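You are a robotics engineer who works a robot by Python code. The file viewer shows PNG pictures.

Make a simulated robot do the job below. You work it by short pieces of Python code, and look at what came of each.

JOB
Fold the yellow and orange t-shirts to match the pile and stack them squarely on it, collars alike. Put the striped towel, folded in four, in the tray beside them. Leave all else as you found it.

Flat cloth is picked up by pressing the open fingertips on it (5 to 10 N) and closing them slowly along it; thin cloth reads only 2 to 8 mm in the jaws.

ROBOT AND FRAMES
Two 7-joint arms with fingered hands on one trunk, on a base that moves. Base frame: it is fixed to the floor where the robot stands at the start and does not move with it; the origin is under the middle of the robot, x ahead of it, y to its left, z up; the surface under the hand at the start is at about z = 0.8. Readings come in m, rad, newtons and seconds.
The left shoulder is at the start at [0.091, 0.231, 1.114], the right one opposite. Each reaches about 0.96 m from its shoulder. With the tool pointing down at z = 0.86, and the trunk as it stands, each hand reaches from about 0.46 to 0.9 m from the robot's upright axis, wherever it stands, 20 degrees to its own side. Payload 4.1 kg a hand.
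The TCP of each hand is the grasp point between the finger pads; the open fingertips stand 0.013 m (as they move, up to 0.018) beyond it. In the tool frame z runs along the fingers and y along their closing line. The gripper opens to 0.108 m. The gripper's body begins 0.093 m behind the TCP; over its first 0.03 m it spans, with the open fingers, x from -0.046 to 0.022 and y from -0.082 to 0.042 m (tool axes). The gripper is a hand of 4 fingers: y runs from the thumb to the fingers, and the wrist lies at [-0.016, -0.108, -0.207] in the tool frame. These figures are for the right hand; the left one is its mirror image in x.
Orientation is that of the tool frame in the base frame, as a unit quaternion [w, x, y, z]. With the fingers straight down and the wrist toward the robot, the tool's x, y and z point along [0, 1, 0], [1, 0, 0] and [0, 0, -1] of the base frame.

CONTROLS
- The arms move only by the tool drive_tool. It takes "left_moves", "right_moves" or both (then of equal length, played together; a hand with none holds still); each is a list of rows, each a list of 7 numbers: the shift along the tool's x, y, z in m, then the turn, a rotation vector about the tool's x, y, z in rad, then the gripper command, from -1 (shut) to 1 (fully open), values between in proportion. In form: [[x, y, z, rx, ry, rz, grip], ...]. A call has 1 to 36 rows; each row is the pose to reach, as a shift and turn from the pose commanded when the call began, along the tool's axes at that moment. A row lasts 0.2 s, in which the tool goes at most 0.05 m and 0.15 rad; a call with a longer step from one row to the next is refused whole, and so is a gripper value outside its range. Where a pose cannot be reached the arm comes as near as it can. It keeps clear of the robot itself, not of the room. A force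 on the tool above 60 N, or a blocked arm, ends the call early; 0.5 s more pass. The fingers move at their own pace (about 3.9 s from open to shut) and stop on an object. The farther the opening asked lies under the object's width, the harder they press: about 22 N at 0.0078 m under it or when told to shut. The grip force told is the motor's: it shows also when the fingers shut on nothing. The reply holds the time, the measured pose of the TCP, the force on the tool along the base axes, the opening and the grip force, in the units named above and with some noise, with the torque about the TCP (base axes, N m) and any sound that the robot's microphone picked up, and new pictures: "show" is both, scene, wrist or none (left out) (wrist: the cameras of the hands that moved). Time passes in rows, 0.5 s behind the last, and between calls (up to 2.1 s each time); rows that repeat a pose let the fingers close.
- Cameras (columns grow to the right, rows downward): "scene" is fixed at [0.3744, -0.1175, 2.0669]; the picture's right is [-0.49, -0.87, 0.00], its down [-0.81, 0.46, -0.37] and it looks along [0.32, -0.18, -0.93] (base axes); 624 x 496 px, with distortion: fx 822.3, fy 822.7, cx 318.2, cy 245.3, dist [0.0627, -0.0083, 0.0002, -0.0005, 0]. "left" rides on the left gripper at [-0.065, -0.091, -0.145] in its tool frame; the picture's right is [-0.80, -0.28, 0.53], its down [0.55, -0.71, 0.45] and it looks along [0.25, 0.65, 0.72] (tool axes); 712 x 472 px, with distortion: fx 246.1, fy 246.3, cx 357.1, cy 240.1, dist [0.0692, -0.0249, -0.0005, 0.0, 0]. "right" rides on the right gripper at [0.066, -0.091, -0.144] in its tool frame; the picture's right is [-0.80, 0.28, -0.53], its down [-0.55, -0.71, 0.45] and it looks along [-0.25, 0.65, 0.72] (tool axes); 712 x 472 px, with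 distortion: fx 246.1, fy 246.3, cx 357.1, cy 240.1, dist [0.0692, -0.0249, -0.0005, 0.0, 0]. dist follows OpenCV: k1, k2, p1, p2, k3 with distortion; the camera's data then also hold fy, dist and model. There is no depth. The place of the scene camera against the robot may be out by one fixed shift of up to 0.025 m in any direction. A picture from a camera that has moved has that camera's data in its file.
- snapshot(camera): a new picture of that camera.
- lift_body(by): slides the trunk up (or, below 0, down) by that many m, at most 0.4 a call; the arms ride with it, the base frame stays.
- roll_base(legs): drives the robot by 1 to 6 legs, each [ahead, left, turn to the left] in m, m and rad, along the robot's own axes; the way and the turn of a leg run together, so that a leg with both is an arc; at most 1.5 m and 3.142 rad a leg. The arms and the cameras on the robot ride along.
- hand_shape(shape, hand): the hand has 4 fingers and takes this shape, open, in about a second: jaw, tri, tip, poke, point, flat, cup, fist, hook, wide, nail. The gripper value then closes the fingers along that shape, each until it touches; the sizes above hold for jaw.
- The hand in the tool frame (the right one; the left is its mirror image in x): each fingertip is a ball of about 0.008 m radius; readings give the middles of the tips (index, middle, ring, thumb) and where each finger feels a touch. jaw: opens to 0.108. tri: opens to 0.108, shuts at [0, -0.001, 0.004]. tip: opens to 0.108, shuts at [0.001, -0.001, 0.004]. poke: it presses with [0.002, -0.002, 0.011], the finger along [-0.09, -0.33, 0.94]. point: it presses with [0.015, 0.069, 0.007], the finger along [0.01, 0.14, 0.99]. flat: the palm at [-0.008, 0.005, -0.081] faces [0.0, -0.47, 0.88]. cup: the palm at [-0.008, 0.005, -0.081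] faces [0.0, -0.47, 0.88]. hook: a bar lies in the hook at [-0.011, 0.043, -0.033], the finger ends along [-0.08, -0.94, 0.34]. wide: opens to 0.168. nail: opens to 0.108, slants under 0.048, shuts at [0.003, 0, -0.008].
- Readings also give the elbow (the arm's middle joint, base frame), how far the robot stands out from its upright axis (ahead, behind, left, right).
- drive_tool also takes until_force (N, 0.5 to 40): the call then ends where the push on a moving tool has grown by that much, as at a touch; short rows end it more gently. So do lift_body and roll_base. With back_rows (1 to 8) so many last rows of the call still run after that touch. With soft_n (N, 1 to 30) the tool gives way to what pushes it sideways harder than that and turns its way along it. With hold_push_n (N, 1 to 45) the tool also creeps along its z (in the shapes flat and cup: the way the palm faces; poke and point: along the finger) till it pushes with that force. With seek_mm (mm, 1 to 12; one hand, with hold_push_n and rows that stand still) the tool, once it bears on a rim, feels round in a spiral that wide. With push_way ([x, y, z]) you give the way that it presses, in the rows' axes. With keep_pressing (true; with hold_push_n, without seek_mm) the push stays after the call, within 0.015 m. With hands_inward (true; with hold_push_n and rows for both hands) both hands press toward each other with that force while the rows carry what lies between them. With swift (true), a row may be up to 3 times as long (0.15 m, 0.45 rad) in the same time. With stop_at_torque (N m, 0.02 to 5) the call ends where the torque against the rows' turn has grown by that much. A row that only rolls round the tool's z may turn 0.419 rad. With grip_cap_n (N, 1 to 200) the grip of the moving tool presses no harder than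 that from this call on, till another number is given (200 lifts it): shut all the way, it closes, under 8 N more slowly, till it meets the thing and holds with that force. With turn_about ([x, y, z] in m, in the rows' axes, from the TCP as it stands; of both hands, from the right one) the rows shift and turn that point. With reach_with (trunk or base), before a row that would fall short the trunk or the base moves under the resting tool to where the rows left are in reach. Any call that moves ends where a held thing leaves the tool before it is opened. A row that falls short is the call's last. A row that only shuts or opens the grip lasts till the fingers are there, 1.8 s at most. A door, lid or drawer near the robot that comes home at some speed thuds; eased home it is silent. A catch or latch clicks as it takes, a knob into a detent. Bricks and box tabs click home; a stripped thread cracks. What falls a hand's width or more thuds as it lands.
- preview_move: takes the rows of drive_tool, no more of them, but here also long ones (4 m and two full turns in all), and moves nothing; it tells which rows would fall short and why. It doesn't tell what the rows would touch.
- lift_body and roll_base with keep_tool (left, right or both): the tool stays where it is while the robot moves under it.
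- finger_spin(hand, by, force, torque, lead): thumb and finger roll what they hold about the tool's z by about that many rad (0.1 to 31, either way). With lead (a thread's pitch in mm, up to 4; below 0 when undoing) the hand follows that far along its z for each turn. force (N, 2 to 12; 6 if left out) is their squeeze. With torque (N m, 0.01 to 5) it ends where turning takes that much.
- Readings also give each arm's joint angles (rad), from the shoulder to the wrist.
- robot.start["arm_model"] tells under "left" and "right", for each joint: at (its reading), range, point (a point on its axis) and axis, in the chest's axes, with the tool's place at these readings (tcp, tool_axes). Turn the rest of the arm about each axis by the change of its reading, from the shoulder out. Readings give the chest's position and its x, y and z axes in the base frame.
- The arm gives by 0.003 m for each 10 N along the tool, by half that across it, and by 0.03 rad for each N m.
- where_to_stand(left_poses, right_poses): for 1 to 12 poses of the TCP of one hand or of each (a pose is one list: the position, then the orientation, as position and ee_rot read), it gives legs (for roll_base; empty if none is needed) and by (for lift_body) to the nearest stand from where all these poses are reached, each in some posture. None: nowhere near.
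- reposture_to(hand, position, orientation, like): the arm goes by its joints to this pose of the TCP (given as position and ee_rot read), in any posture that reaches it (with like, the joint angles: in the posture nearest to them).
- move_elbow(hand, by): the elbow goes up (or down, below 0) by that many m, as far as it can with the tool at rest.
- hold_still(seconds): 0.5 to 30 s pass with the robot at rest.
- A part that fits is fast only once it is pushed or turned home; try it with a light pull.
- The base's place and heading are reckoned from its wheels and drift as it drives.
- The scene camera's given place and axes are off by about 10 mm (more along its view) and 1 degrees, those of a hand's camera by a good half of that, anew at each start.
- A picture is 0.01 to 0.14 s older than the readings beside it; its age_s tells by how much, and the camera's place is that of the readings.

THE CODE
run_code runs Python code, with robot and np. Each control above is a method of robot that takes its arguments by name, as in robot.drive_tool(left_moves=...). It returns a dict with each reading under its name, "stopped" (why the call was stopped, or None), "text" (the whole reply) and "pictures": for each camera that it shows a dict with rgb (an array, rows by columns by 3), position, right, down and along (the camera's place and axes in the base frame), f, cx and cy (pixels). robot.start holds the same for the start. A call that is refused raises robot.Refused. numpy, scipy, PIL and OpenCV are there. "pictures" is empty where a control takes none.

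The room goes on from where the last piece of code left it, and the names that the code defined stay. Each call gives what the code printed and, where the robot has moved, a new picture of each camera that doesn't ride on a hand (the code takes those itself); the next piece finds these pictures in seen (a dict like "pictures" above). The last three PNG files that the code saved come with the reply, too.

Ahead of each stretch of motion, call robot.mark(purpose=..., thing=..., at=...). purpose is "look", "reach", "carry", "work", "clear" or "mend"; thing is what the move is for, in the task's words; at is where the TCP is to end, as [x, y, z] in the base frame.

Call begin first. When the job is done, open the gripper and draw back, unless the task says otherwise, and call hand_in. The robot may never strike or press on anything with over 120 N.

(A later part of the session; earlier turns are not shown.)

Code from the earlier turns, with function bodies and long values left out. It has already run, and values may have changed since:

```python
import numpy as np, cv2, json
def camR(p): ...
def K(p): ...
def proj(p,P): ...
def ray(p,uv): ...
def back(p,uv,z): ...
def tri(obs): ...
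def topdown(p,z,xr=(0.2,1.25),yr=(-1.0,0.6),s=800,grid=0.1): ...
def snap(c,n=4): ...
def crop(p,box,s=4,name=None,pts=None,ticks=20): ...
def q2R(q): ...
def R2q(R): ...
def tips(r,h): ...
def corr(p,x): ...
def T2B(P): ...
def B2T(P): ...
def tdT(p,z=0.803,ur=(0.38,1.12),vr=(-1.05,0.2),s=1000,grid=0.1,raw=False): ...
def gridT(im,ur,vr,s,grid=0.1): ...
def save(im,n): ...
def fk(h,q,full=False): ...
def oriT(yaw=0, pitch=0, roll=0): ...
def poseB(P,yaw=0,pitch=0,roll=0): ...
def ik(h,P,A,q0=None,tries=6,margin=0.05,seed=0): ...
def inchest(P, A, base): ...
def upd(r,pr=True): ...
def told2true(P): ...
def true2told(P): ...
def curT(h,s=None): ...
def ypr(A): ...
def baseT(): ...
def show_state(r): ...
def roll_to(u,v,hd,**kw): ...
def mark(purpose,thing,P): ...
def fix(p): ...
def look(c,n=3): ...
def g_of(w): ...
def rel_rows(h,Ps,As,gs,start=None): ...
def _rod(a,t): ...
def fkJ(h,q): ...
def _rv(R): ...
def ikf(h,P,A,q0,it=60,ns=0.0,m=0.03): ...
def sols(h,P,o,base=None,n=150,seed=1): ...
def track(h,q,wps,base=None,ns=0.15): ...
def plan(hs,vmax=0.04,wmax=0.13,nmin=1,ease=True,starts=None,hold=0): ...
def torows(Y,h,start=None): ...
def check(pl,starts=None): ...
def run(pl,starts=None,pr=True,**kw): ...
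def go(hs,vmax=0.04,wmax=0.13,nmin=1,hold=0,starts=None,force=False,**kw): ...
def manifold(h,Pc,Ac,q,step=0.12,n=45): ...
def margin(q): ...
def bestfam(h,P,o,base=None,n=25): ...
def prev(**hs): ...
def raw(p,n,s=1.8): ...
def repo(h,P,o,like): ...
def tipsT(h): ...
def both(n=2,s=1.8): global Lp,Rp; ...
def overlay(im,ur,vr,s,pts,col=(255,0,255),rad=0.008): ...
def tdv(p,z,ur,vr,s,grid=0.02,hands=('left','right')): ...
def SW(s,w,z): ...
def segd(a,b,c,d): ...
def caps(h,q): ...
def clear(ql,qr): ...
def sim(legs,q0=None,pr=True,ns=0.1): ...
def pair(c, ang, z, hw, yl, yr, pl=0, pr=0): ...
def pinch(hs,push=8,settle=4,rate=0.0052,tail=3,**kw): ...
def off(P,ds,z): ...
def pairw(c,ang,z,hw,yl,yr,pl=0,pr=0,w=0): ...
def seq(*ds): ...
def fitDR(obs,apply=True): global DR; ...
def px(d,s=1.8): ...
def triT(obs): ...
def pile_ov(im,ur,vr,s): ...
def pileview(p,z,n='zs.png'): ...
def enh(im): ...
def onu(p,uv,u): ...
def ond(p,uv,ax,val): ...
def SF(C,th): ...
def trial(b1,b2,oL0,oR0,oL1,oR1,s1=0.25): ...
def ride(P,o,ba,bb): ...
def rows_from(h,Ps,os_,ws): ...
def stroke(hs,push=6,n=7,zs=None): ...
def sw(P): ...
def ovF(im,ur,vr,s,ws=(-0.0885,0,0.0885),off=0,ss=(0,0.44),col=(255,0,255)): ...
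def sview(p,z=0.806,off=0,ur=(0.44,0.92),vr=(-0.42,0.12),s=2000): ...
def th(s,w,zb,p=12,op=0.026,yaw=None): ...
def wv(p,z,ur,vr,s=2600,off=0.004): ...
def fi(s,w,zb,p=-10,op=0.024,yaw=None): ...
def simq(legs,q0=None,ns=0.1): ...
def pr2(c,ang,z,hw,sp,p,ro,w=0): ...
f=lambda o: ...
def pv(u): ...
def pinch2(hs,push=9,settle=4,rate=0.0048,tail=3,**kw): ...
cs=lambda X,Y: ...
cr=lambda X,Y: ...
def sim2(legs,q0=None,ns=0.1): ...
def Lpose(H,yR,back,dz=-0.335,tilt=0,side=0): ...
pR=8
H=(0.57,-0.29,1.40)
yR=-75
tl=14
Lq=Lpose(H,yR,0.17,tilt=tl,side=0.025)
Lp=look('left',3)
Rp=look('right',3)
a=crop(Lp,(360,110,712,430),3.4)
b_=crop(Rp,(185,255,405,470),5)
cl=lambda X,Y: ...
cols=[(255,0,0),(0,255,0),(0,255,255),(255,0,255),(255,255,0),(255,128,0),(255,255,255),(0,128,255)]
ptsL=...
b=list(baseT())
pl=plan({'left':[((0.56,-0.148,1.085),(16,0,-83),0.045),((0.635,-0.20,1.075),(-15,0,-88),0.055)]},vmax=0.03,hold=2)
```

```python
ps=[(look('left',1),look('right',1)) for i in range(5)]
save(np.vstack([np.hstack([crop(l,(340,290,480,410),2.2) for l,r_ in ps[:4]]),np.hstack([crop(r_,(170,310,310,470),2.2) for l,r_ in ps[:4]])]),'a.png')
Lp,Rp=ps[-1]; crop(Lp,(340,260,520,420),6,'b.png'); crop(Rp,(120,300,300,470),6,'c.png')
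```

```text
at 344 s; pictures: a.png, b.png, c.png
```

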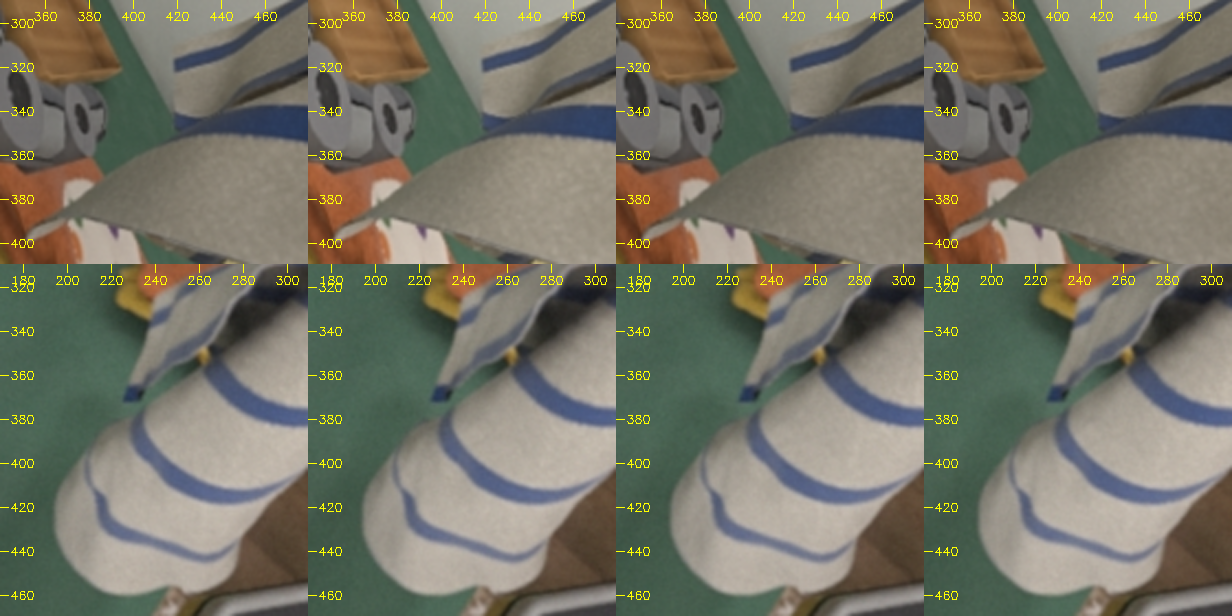

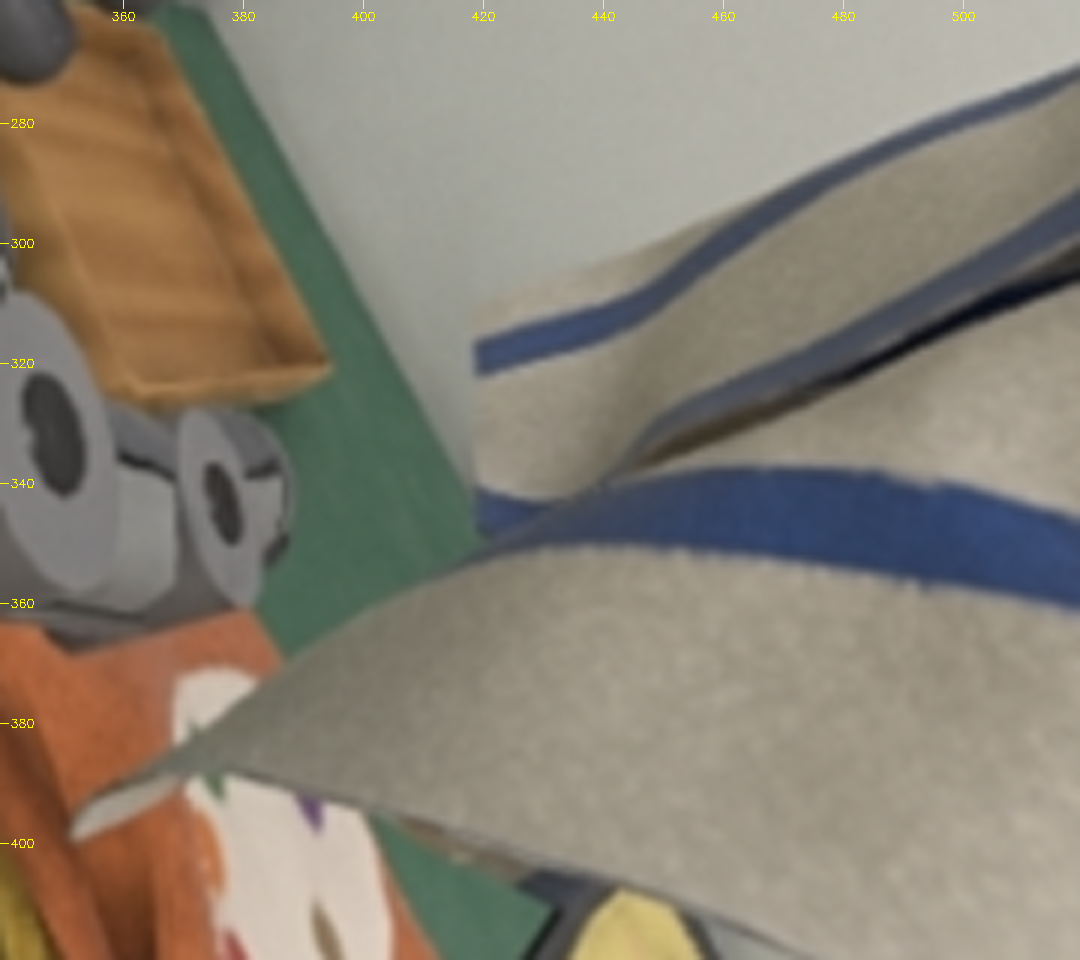

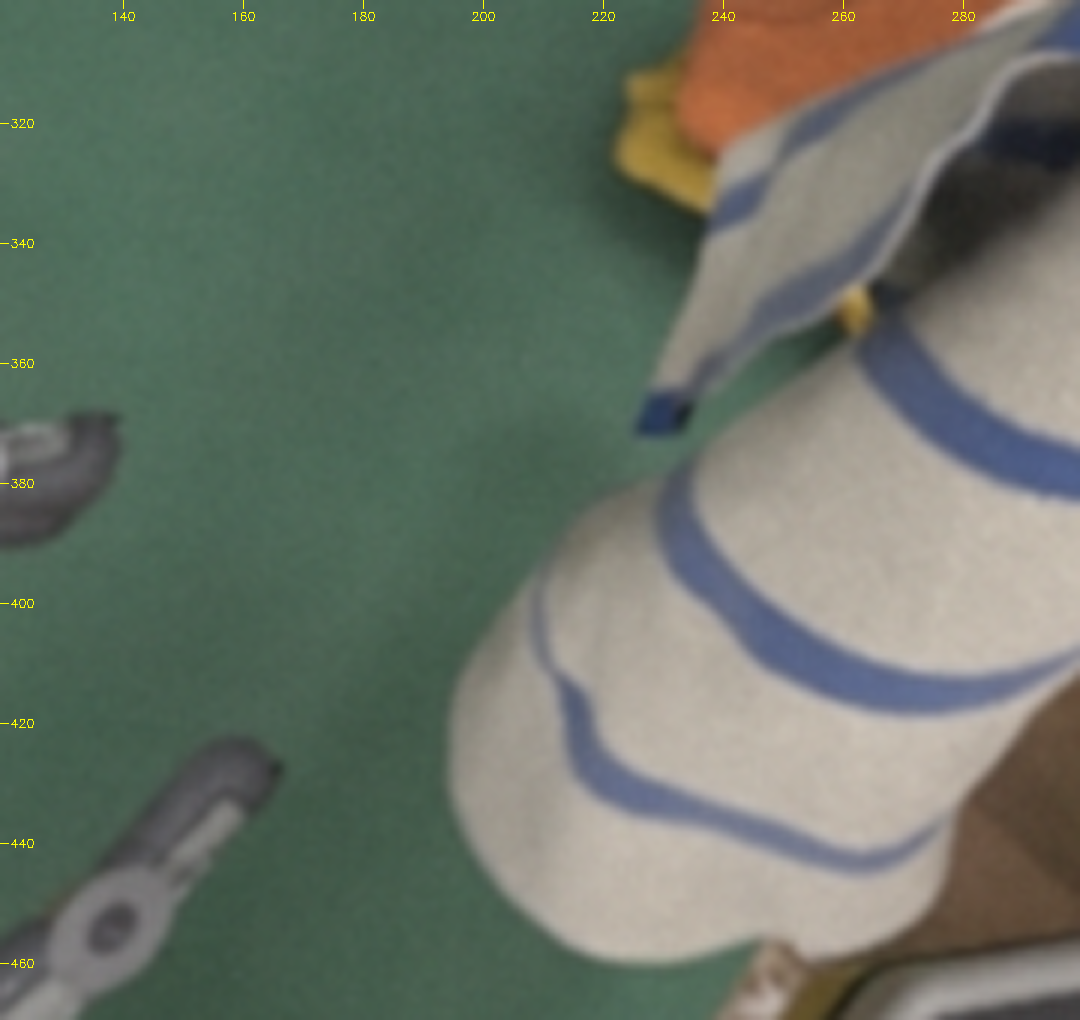

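```python
cl=lambda X,Y:(340+X/6-.5,260+Y/6-.5); cr=lambda X,Y:(120+X/6-.5,300+Y/6-.5)
for n,(a,b_) in {'B':((478,535),(636,435)),'Bin':((477,487),(650,392)),'s2a':((476,378),(705,236)),'s2b':((475,342),(713,205)),'knee':((475,303),(722,150)),'bend':((640,468),(770,335))}.items():
    obs=[(Lp,cl(*a)),(Rp,cr(*b_))]; X=triT(obs)[0]
    print(n,X,[np.round(np.array(proj(p,T2B(X[None]))[0])-uv,1) for p,uv in obs])
T=tipsT('left'); print(T); print((proj(Rp,T2B(T))-[120,300]+.5)*6)
d=ray(Lp,np.array([cl(72,835)]))[0]; d/=np.linalg.norm(d)
for t in np.arange(0.18,0.32,0.02):
    X=B2T(Lp['position']+t*d); print(round(t,2),np.round(X,3),round(np.linalg.norm(X-curT('right')[0]),3),np.round(proj(Rp,T2B(X[None]))[0]))
save(tdv(Rp,1.075,(0.48,0.72),(-0.40,-0.12),3500,0.02,('left',)),'a.png')
```

```text
B [ 0.5883 -0.284   1.0693] [array([-0.1, -0.2]), array([0.1, 0.1])]
Bin [ 0.5938 -0.2921  1.0706] [array([0.3, 0.4]), array([-0.2, -0.2])]
s2a [ 0.6114 -0.3261  1.0708] [array([-0.1, -0.1]), array([0.1, 0.1])]
s2b [ 0.6167 -0.3322  1.0726] [array([0.3, 0.5]), array([-0.3, -0.2])]
knee [ 0.625  -0.3436  1.0739] [array([-0.1, -0.2]), array([0.1, 0.1])]
bend [ 0.5836 -0.3118  1.0915] [array([1.5, 2.1]), array([-1.1, -1. ])]
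[[ 0.6692 -0.2133  1.085 ]
 [ 0.6693 -0.2121  1.0657]
 [ 0.67   -0.2077  1.0484]
 [ 0.6007 -0.1936  1.0738]]
[[ 63.617  471.9833]
 [ 54.8847 496.5084]
 [ 28.3037 529.3298]
 [214.9483 802.9053]]
0.18 [ 0.581 -0.183  1.047] 0.369 [157. 454.]
0.2 [ 0.581 -0.2    1.036] 0.375 [170. 440.]
0.22 [ 0.58  -0.217  1.025] 0.382 [181. 427.]
0.24 [ 0.58  -0.233  1.014] 0.39 [192. 416.]
0.26 [ 0.579 -0.25   1.004] 0.399 [201. 406.]
0.28 [ 0.579 -0.267  0.993] 0.409 [210. 396.]
0.3 [ 0.578 -0.284  0.982] 0.419 [217. 388.]
0.32 [ 0.577 -0.3    0.971] 0.43 [224. 380.]
at 344 s; pictures: a.png
```

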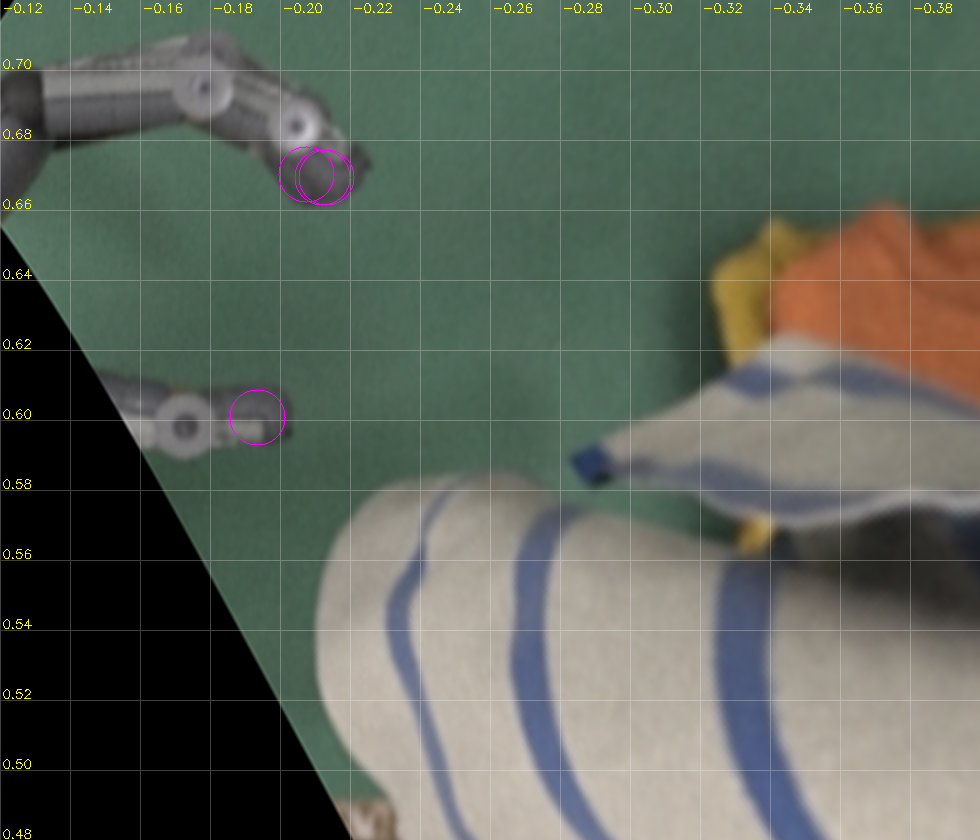

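```python
def thumbpose(Pt,o,w):
    A=oriT(*o); return (np.array(Pt)-A@np.array([0.002,-(w+0.015)/2,0.002]),o,w)
wp=[thumbpose((0.590,-0.24,1.088),(-15,0,-88),0.055),thumbpose((0.571,-0.283,1.092),(-14,0,-88),0.055),thumbpose((0.566,-0.312,1.093),(-10,0,-88),0.055),thumbpose((0.574,-0.332,1.093),(-5,0,-88),0.055)]
print(wp)
pl=plan({'left':wp},vmax=0.014,hold=2)
if check(pl): r=run(pl)
Lp,Rp=look('left',2),look('right',2)
save(tdv(Rp,1.09,(0.48,0.72),(-0.44,-0.16),3500,0.02,('left',)),'a.png'); crop(Lp,(300,190,520,420),4.5,'b.png')
```

```text
[(array([ 0.6243, -0.2472,  1.0901]), (-15, 0, -88), 0.055), (array([ 0.6054, -0.2896,  1.0941]), (-14, 0, -88), 0.055), (array([ 0.6008, -0.3162,  1.0951]), (-10, 0, -88), 0.055), (array([ 0.609 , -0.3331,  1.0951]), (-5, 0, -88), 0.055)]
preview 14 rows: ['every row is in reach']
t 347.1 stopped: None | base [-0.06  -0.247 -9.137  1.359]
 left  P [ 0.6084 -0.3331  1.0944] ypr [ -5.3  -0.1 -87.6] F [-2.5  2.4 -2.8] w 0.0548 gf 0.0 q [ 0.48  0.58 -0.8   1.57 -0.37  0.09  2.65] elb [0.27 0.12 1.08]
 right P [ 0.5697 -0.2892  1.4006] ypr [-75.    7.9   0. ] F [ 0.5 -0.8  1.1] w 0.0 gf 22.1 q [ 2.39  0.27 -1.89  1.34  2.   -1.79  2.36] elb [ 0.27 -0.4   1.64]
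  > left_mean force: [-2.31, 2.39, -2.71]
  > right_mean force: [0.19, -1.15, 1.14]
  > left joints allow a turn about the tool's z of: [1.92, -1.222]
at 347 s; pictures: scene, a.png, b.png
```

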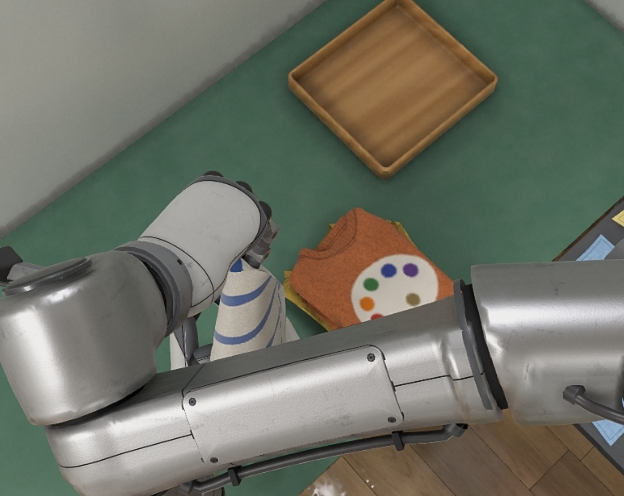

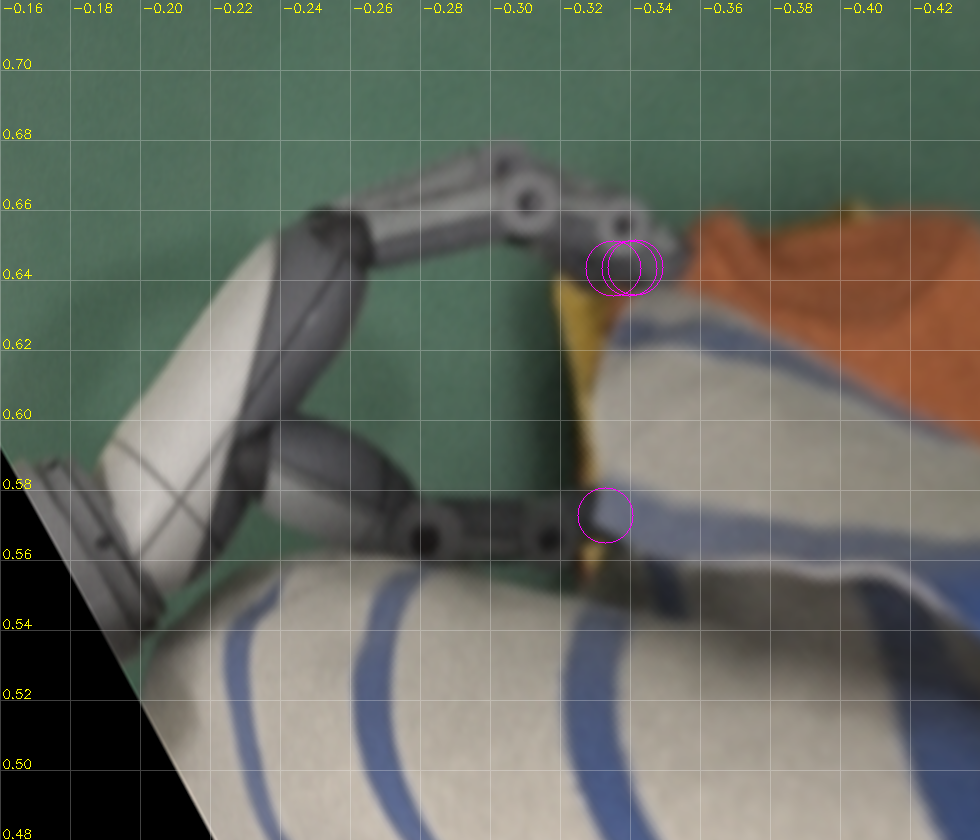

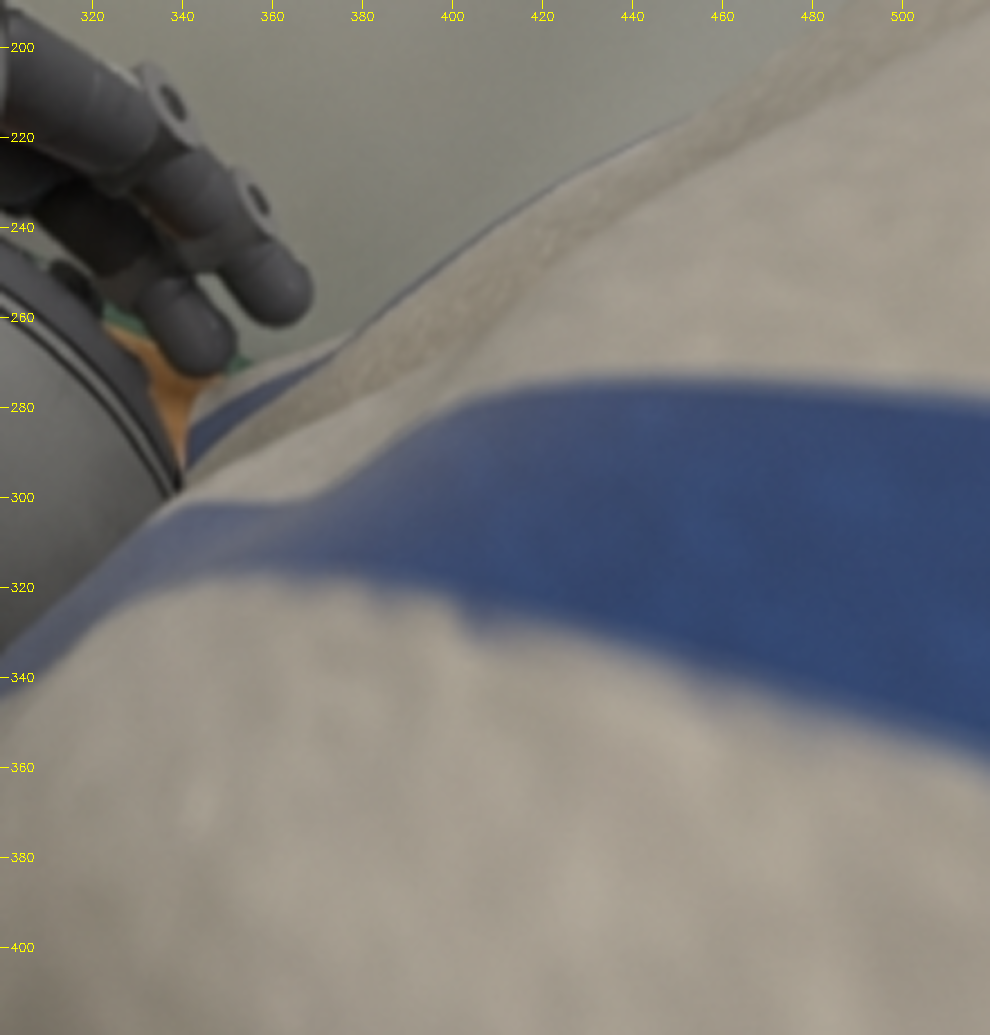

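```python
Rp=look('right',6); Lp=look('left',3)
T=tipsT('left'); q=proj(Rp,T2B(T)); print(q)
im=crop(Rp,(195,295,315,400),9,None,pts=q)
save(np.clip((im/255.)**0.7*255,0,255).astype(np.uint8),'a.png')
crop(Lp,(320,230,420,320),9,'b.png',pts=proj(Lp,T2B(T)))
```

```text
[[235.3763 311.6238]
 [231.5424 316.7073]
 [226.5887 322.4861]
 [262.0912 347.4117]]
at 349 s; pictures: a.png, b.png
```

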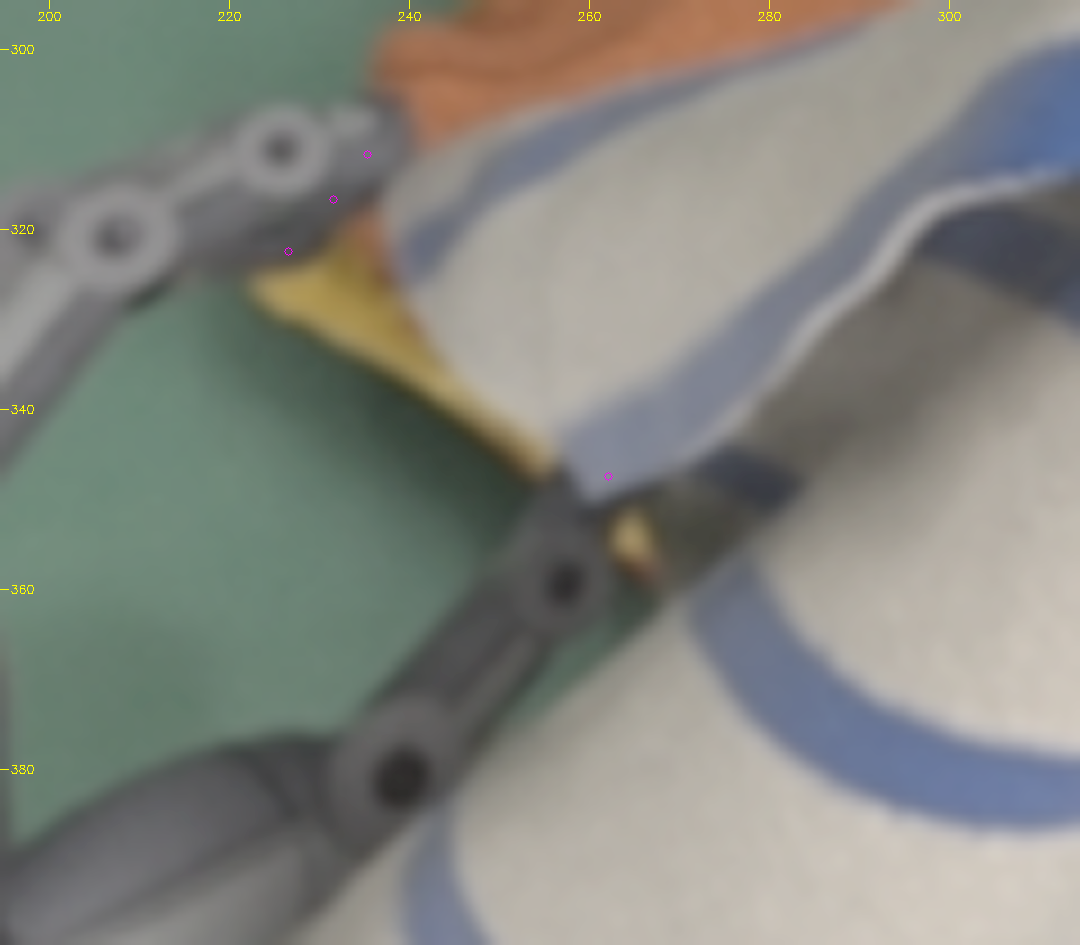

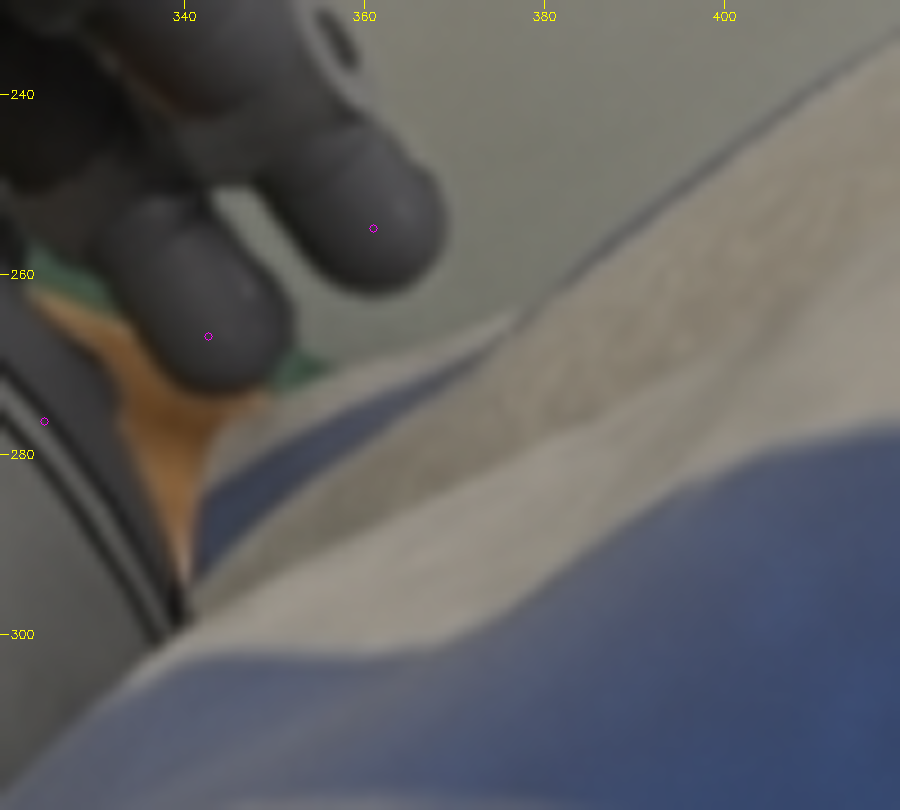

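```python
print(triT([(Lp,(341,289)),(Rp,(239.7,324))]), ond(Rp,(259.5,350),2,1.10))
wp=[thumbpose((0.556,-0.326,1.084),(-12,0,-88),0.078)]
print(wp)
pl=plan({'left':wp},vmax=0.012,hold=3)
if check(pl): r=run(pl)
Lp,Rp=look('left',2),look('right',4)
T=tipsT('left'); q=proj(Rp,T2B(T))
im=crop(Rp,(175,285,325,425),7,None,pts=q); save(np.clip((im/255.)**0.7*255,0,255).astype(np.uint8),'c.png')
save(tdv(Rp,1.08,(0.48,0.72),(-0.44,-0.16),3500,0.02,('left',)),'a.png'); crop(Lp,(280,190,500,420),4.5,'b.png')
```

```text
(array([ 0.6269, -0.3432,  1.0741]), array([0.0012, 0.0012])) [ 0.5736 -0.3249  1.1   ]
[(array([ 0.6019, -0.3338,  1.0861]), (-12, 0, -88), 0.078)]
preview 8 rows: ['every row is in reach']
t 350.6 stopped: None | base [-0.06  -0.247 -9.252  1.359]
 left  P [ 0.6021 -0.3335  1.0863] ypr [-11.6   0.1 -88.2] F [-3.3  1.8 -2.6] w 0.0762 gf 0.1 q [ 0.51  0.59 -0.84  1.49 -0.33  0.24  2.64] elb [0.28 0.13 1.09]
 right P [ 0.5698 -0.2894  1.4006] ypr [-75.    7.9   0. ] F [ 0.7 -0.8  1.1] w 0.0 gf 22.0 q [ 2.39  0.27 -1.89  1.34  2.   -1.79  2.36] elb [ 0.27 -0.4   1.64]
  > left_mean force: [-3.21, 1.83, -2.58]
  > right_mean force: [0.67, -0.74, 1.1]
  > left joints allow a turn about the tool's z of: [1.571, -1.047]
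at 351 s; pictures: scene, c.png, a.png, b.png
```

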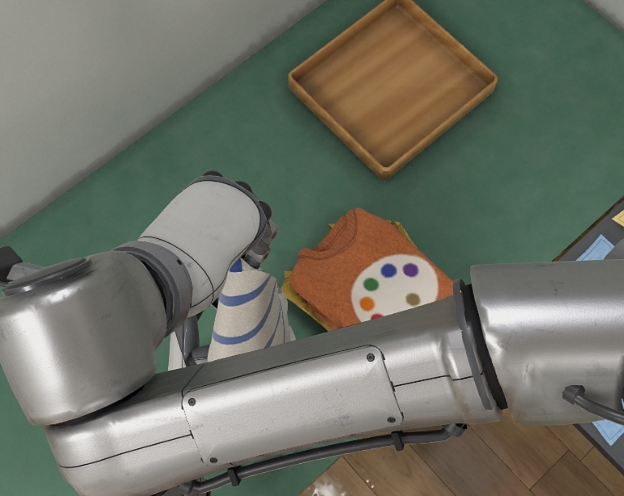

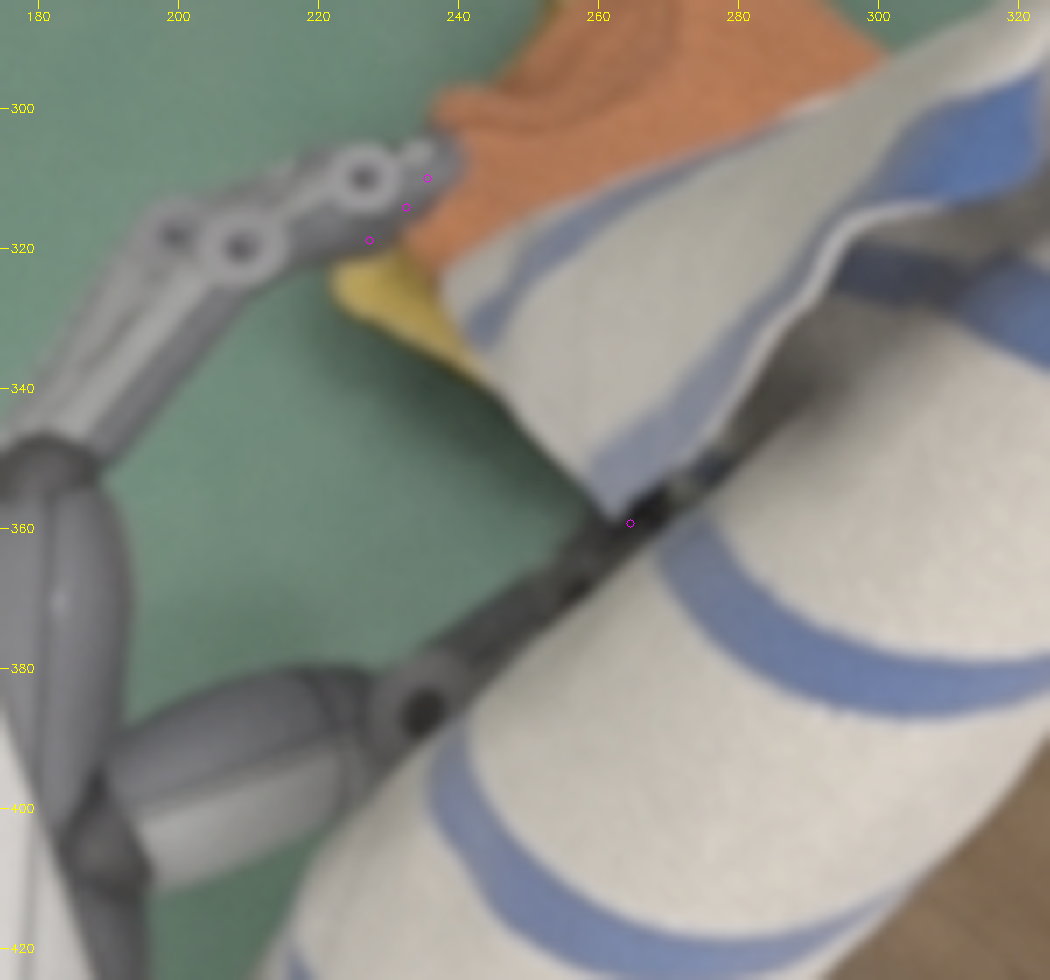

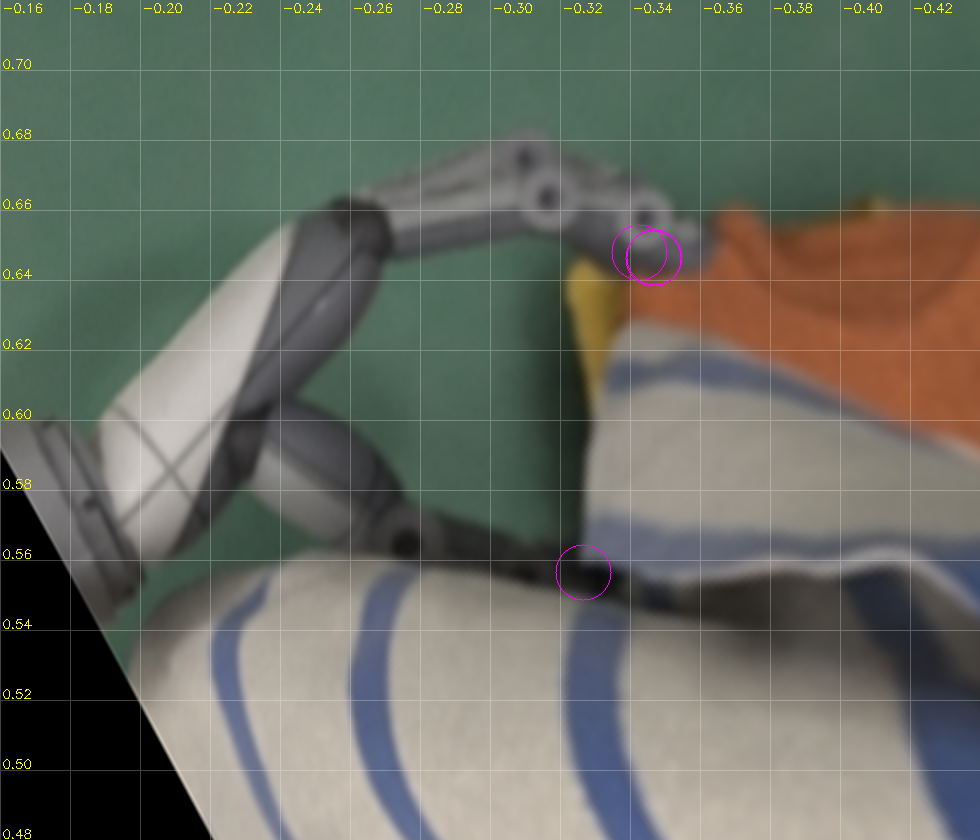

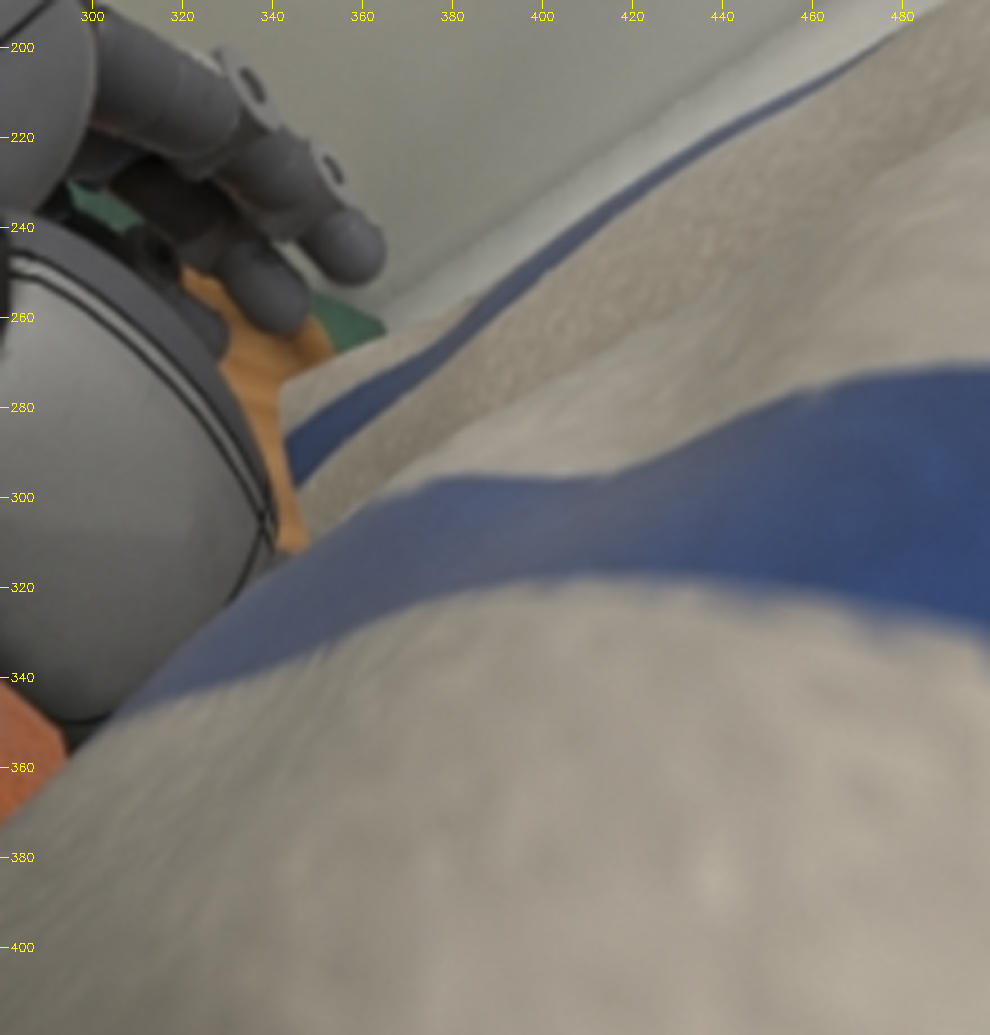

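```python
wp=[thumbpose((0.557,-0.327,1.048),(-12,0,-90),0.074)]
pl=plan({'left':wp},vmax=0.012,hold=5)
if check(pl): r=run(pl)
def vw():
    global Lp,Rp
    Lp,Rp=look('left',2),look('right',4)
    T=tipsT('left'); q=proj(Rp,T2B(T)); print(T)
    im=crop(Rp,(175,285,325,425),7,None,pts=q); save(np.clip((im/255.)**0.7*255,0,255).astype(np.uint8),'c.png')
    save(tdv(Rp,1.072,(0.48,0.72),(-0.44,-0.16),3500,0.02,('left',)),'a.png'); crop(Lp,(280,190,500,420),4.5,'b.png')
vw()
```

```text
preview 9 rows: ['every row is in reach']
t 352.9 stopped: None | base [-0.06  -0.247 -9.252  1.359]
 left  P [ 0.6012 -0.3347  1.0497] ypr [-12.2  -0.1 -89.9] F [-2.6  1.  -2.5] w 0.0739 gf 0.0 q [ 0.47  0.52 -0.81  1.38 -0.3   0.34  2.55] elb [0.27 0.11 1.07]
 right P [ 0.5697 -0.2893  1.4006] ypr [-75.    7.9   0. ] F [ 0.  -1.3  1.4] w 0.0 gf 21.5 q [ 2.39  0.27 -1.89  1.34  2.   -1.79  2.36] elb [ 0.27 -0.4   1.64]
  > left_mean force: [-2.55, 0.96, -2.51]
  > right_mean force: [0.06, -1.13, 1.43]
  > left joints allow a turn about the tool's z of: [1.222, -1.047]
[[ 0.6447 -0.3487  1.0585]
 [ 0.6437 -0.3487  1.039 ]
 [ 0.645  -0.344   1.0224]
 [ 0.5567 -0.3277  1.0452]]
at 353 s; pictures: scene, c.png, a.png, b.png
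```

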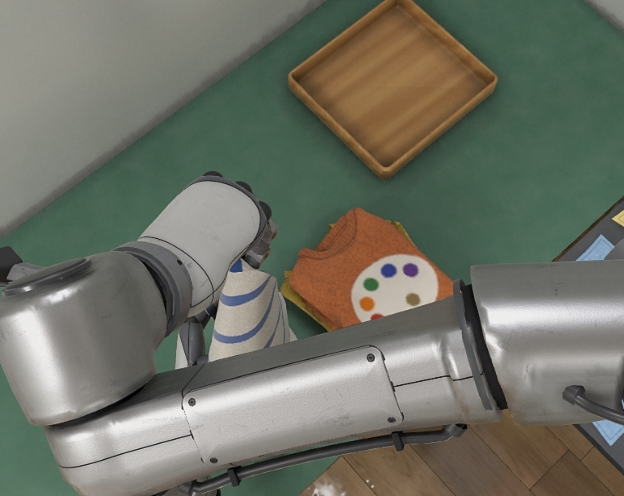

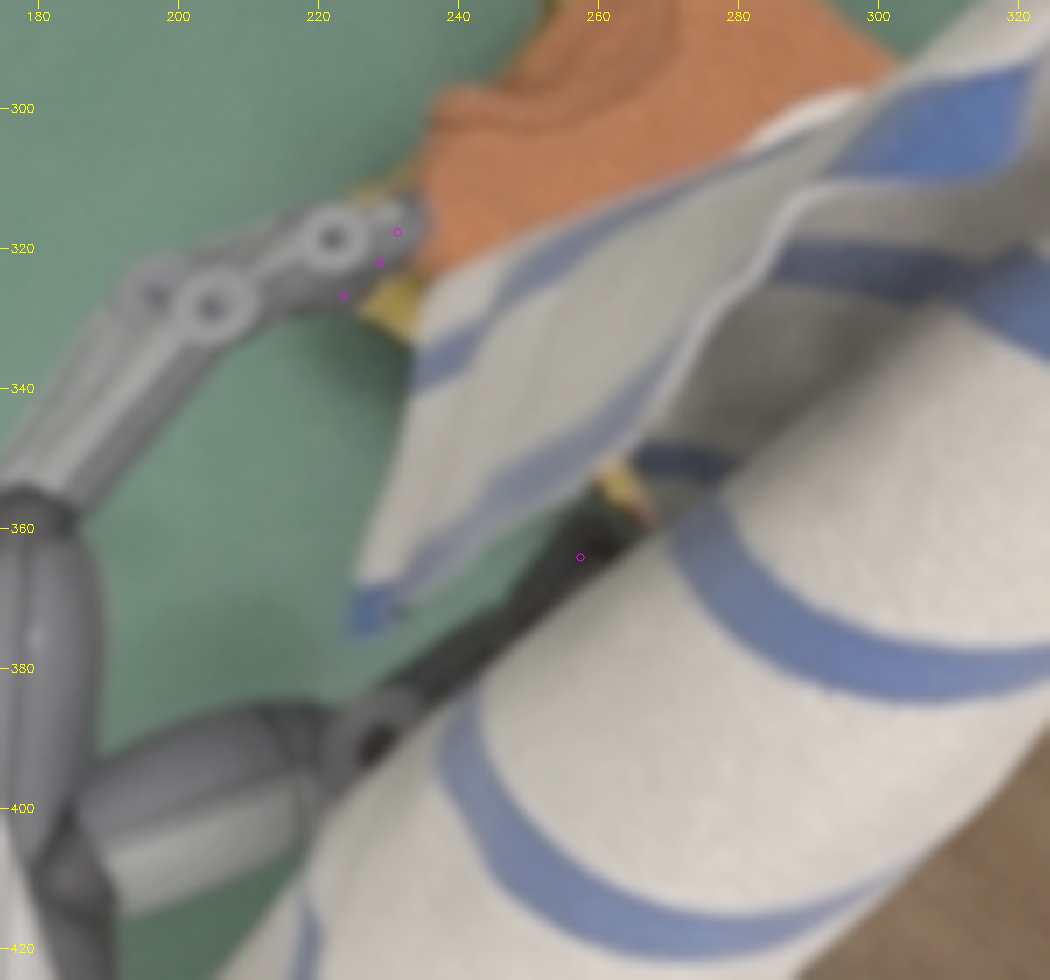

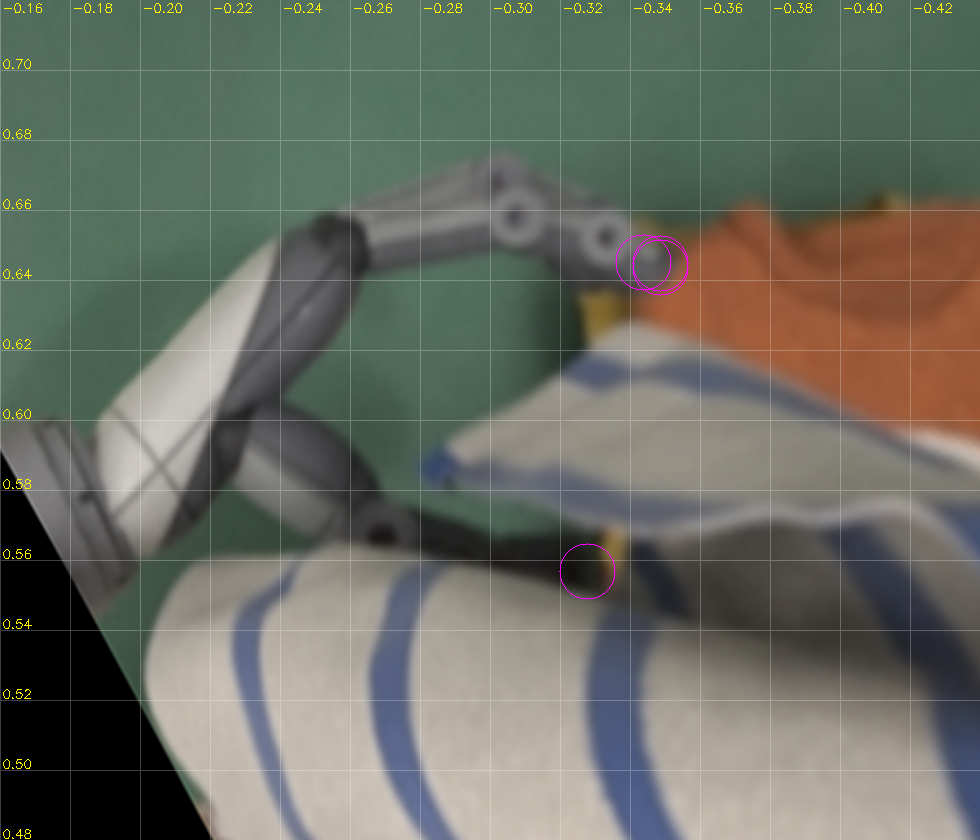

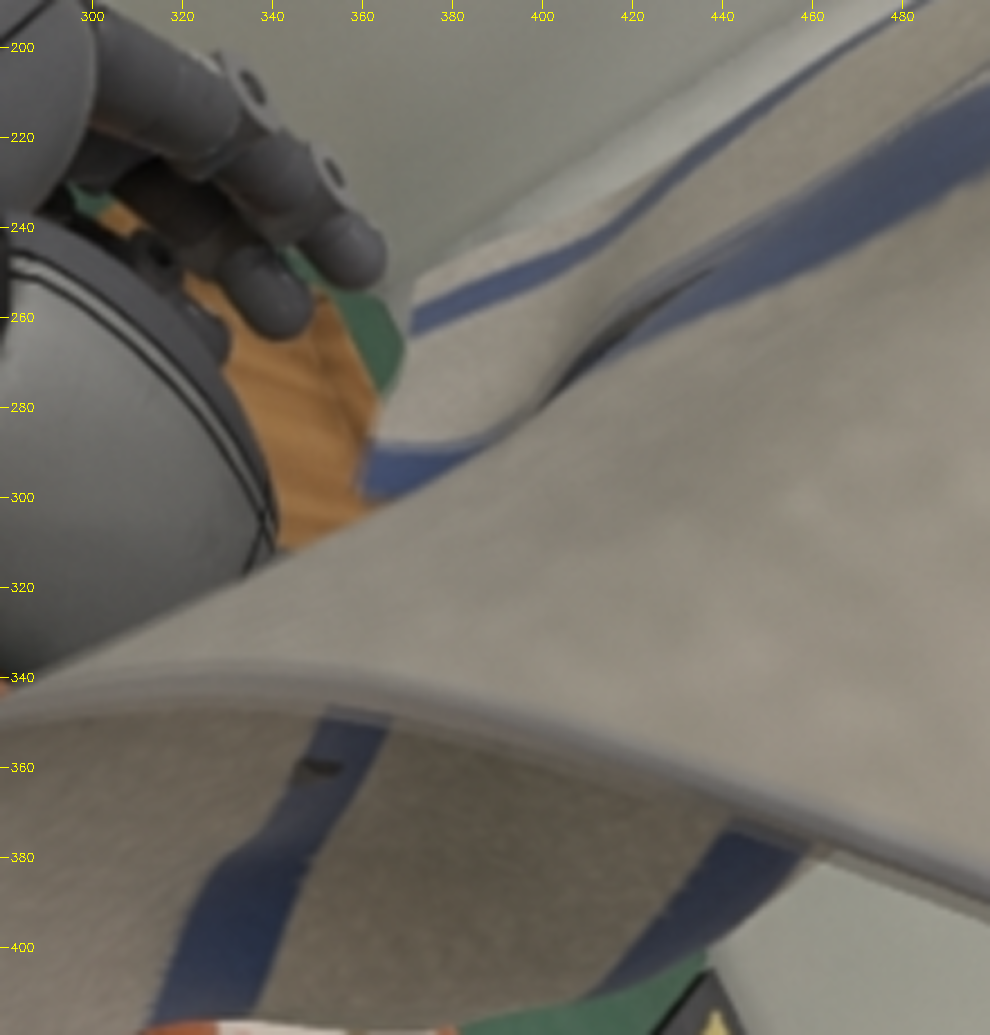

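```python
wp=[thumbpose((0.558,-0.327,1.080),(-12,0,-90),0.074),thumbpose((0.566,-0.328,1.091),(-9,0,-90),0.062),((0.600,-0.327,1.094),(-2,0,-90),0.022)]
pl=plan({'left':wp},vmax=0.014,hold=2)
if check(pl): r=run(pl)
vw()
```

```text
preview 14 rows: ['every row is in reach']
t 357.1 stopped: None | base [-0.06  -0.247 -9.252  1.359]
 left  P [ 0.5992 -0.3267  1.0947] ypr [ -2.    0.1 -90.2] F [-2.7  1.3 -2.5] w 0.0165 gf 3.7 q [ 0.39  0.53 -0.74  1.62 -0.35  0.04  2.57] elb [0.25 0.12 1.06]
 right P [ 0.5697 -0.2892  1.4006] ypr [-75.    7.9   0. ] F [ 0.3 -1.1  1.4] w 0.0 gf 21.8 q [ 2.39  0.27 -1.89  1.34  2.   -1.79  2.36] elb [ 0.27 -0.4   1.64]
  > left_mean force: [-2.7, 1.44, -2.46]
  > right_mean force: [0.22, -1.09, 1.43]
  > left joints allow a turn about the tool's z of: [2.269, -1.222]
[[ 0.608  -0.33    1.103 ]
 [ 0.6124 -0.3303  1.0849]
 [ 0.6107 -0.3276  1.0678]
 [ 0.5913 -0.327   1.0954]]
at 357 s; pictures: scene, c.png, a.png, b.png
```

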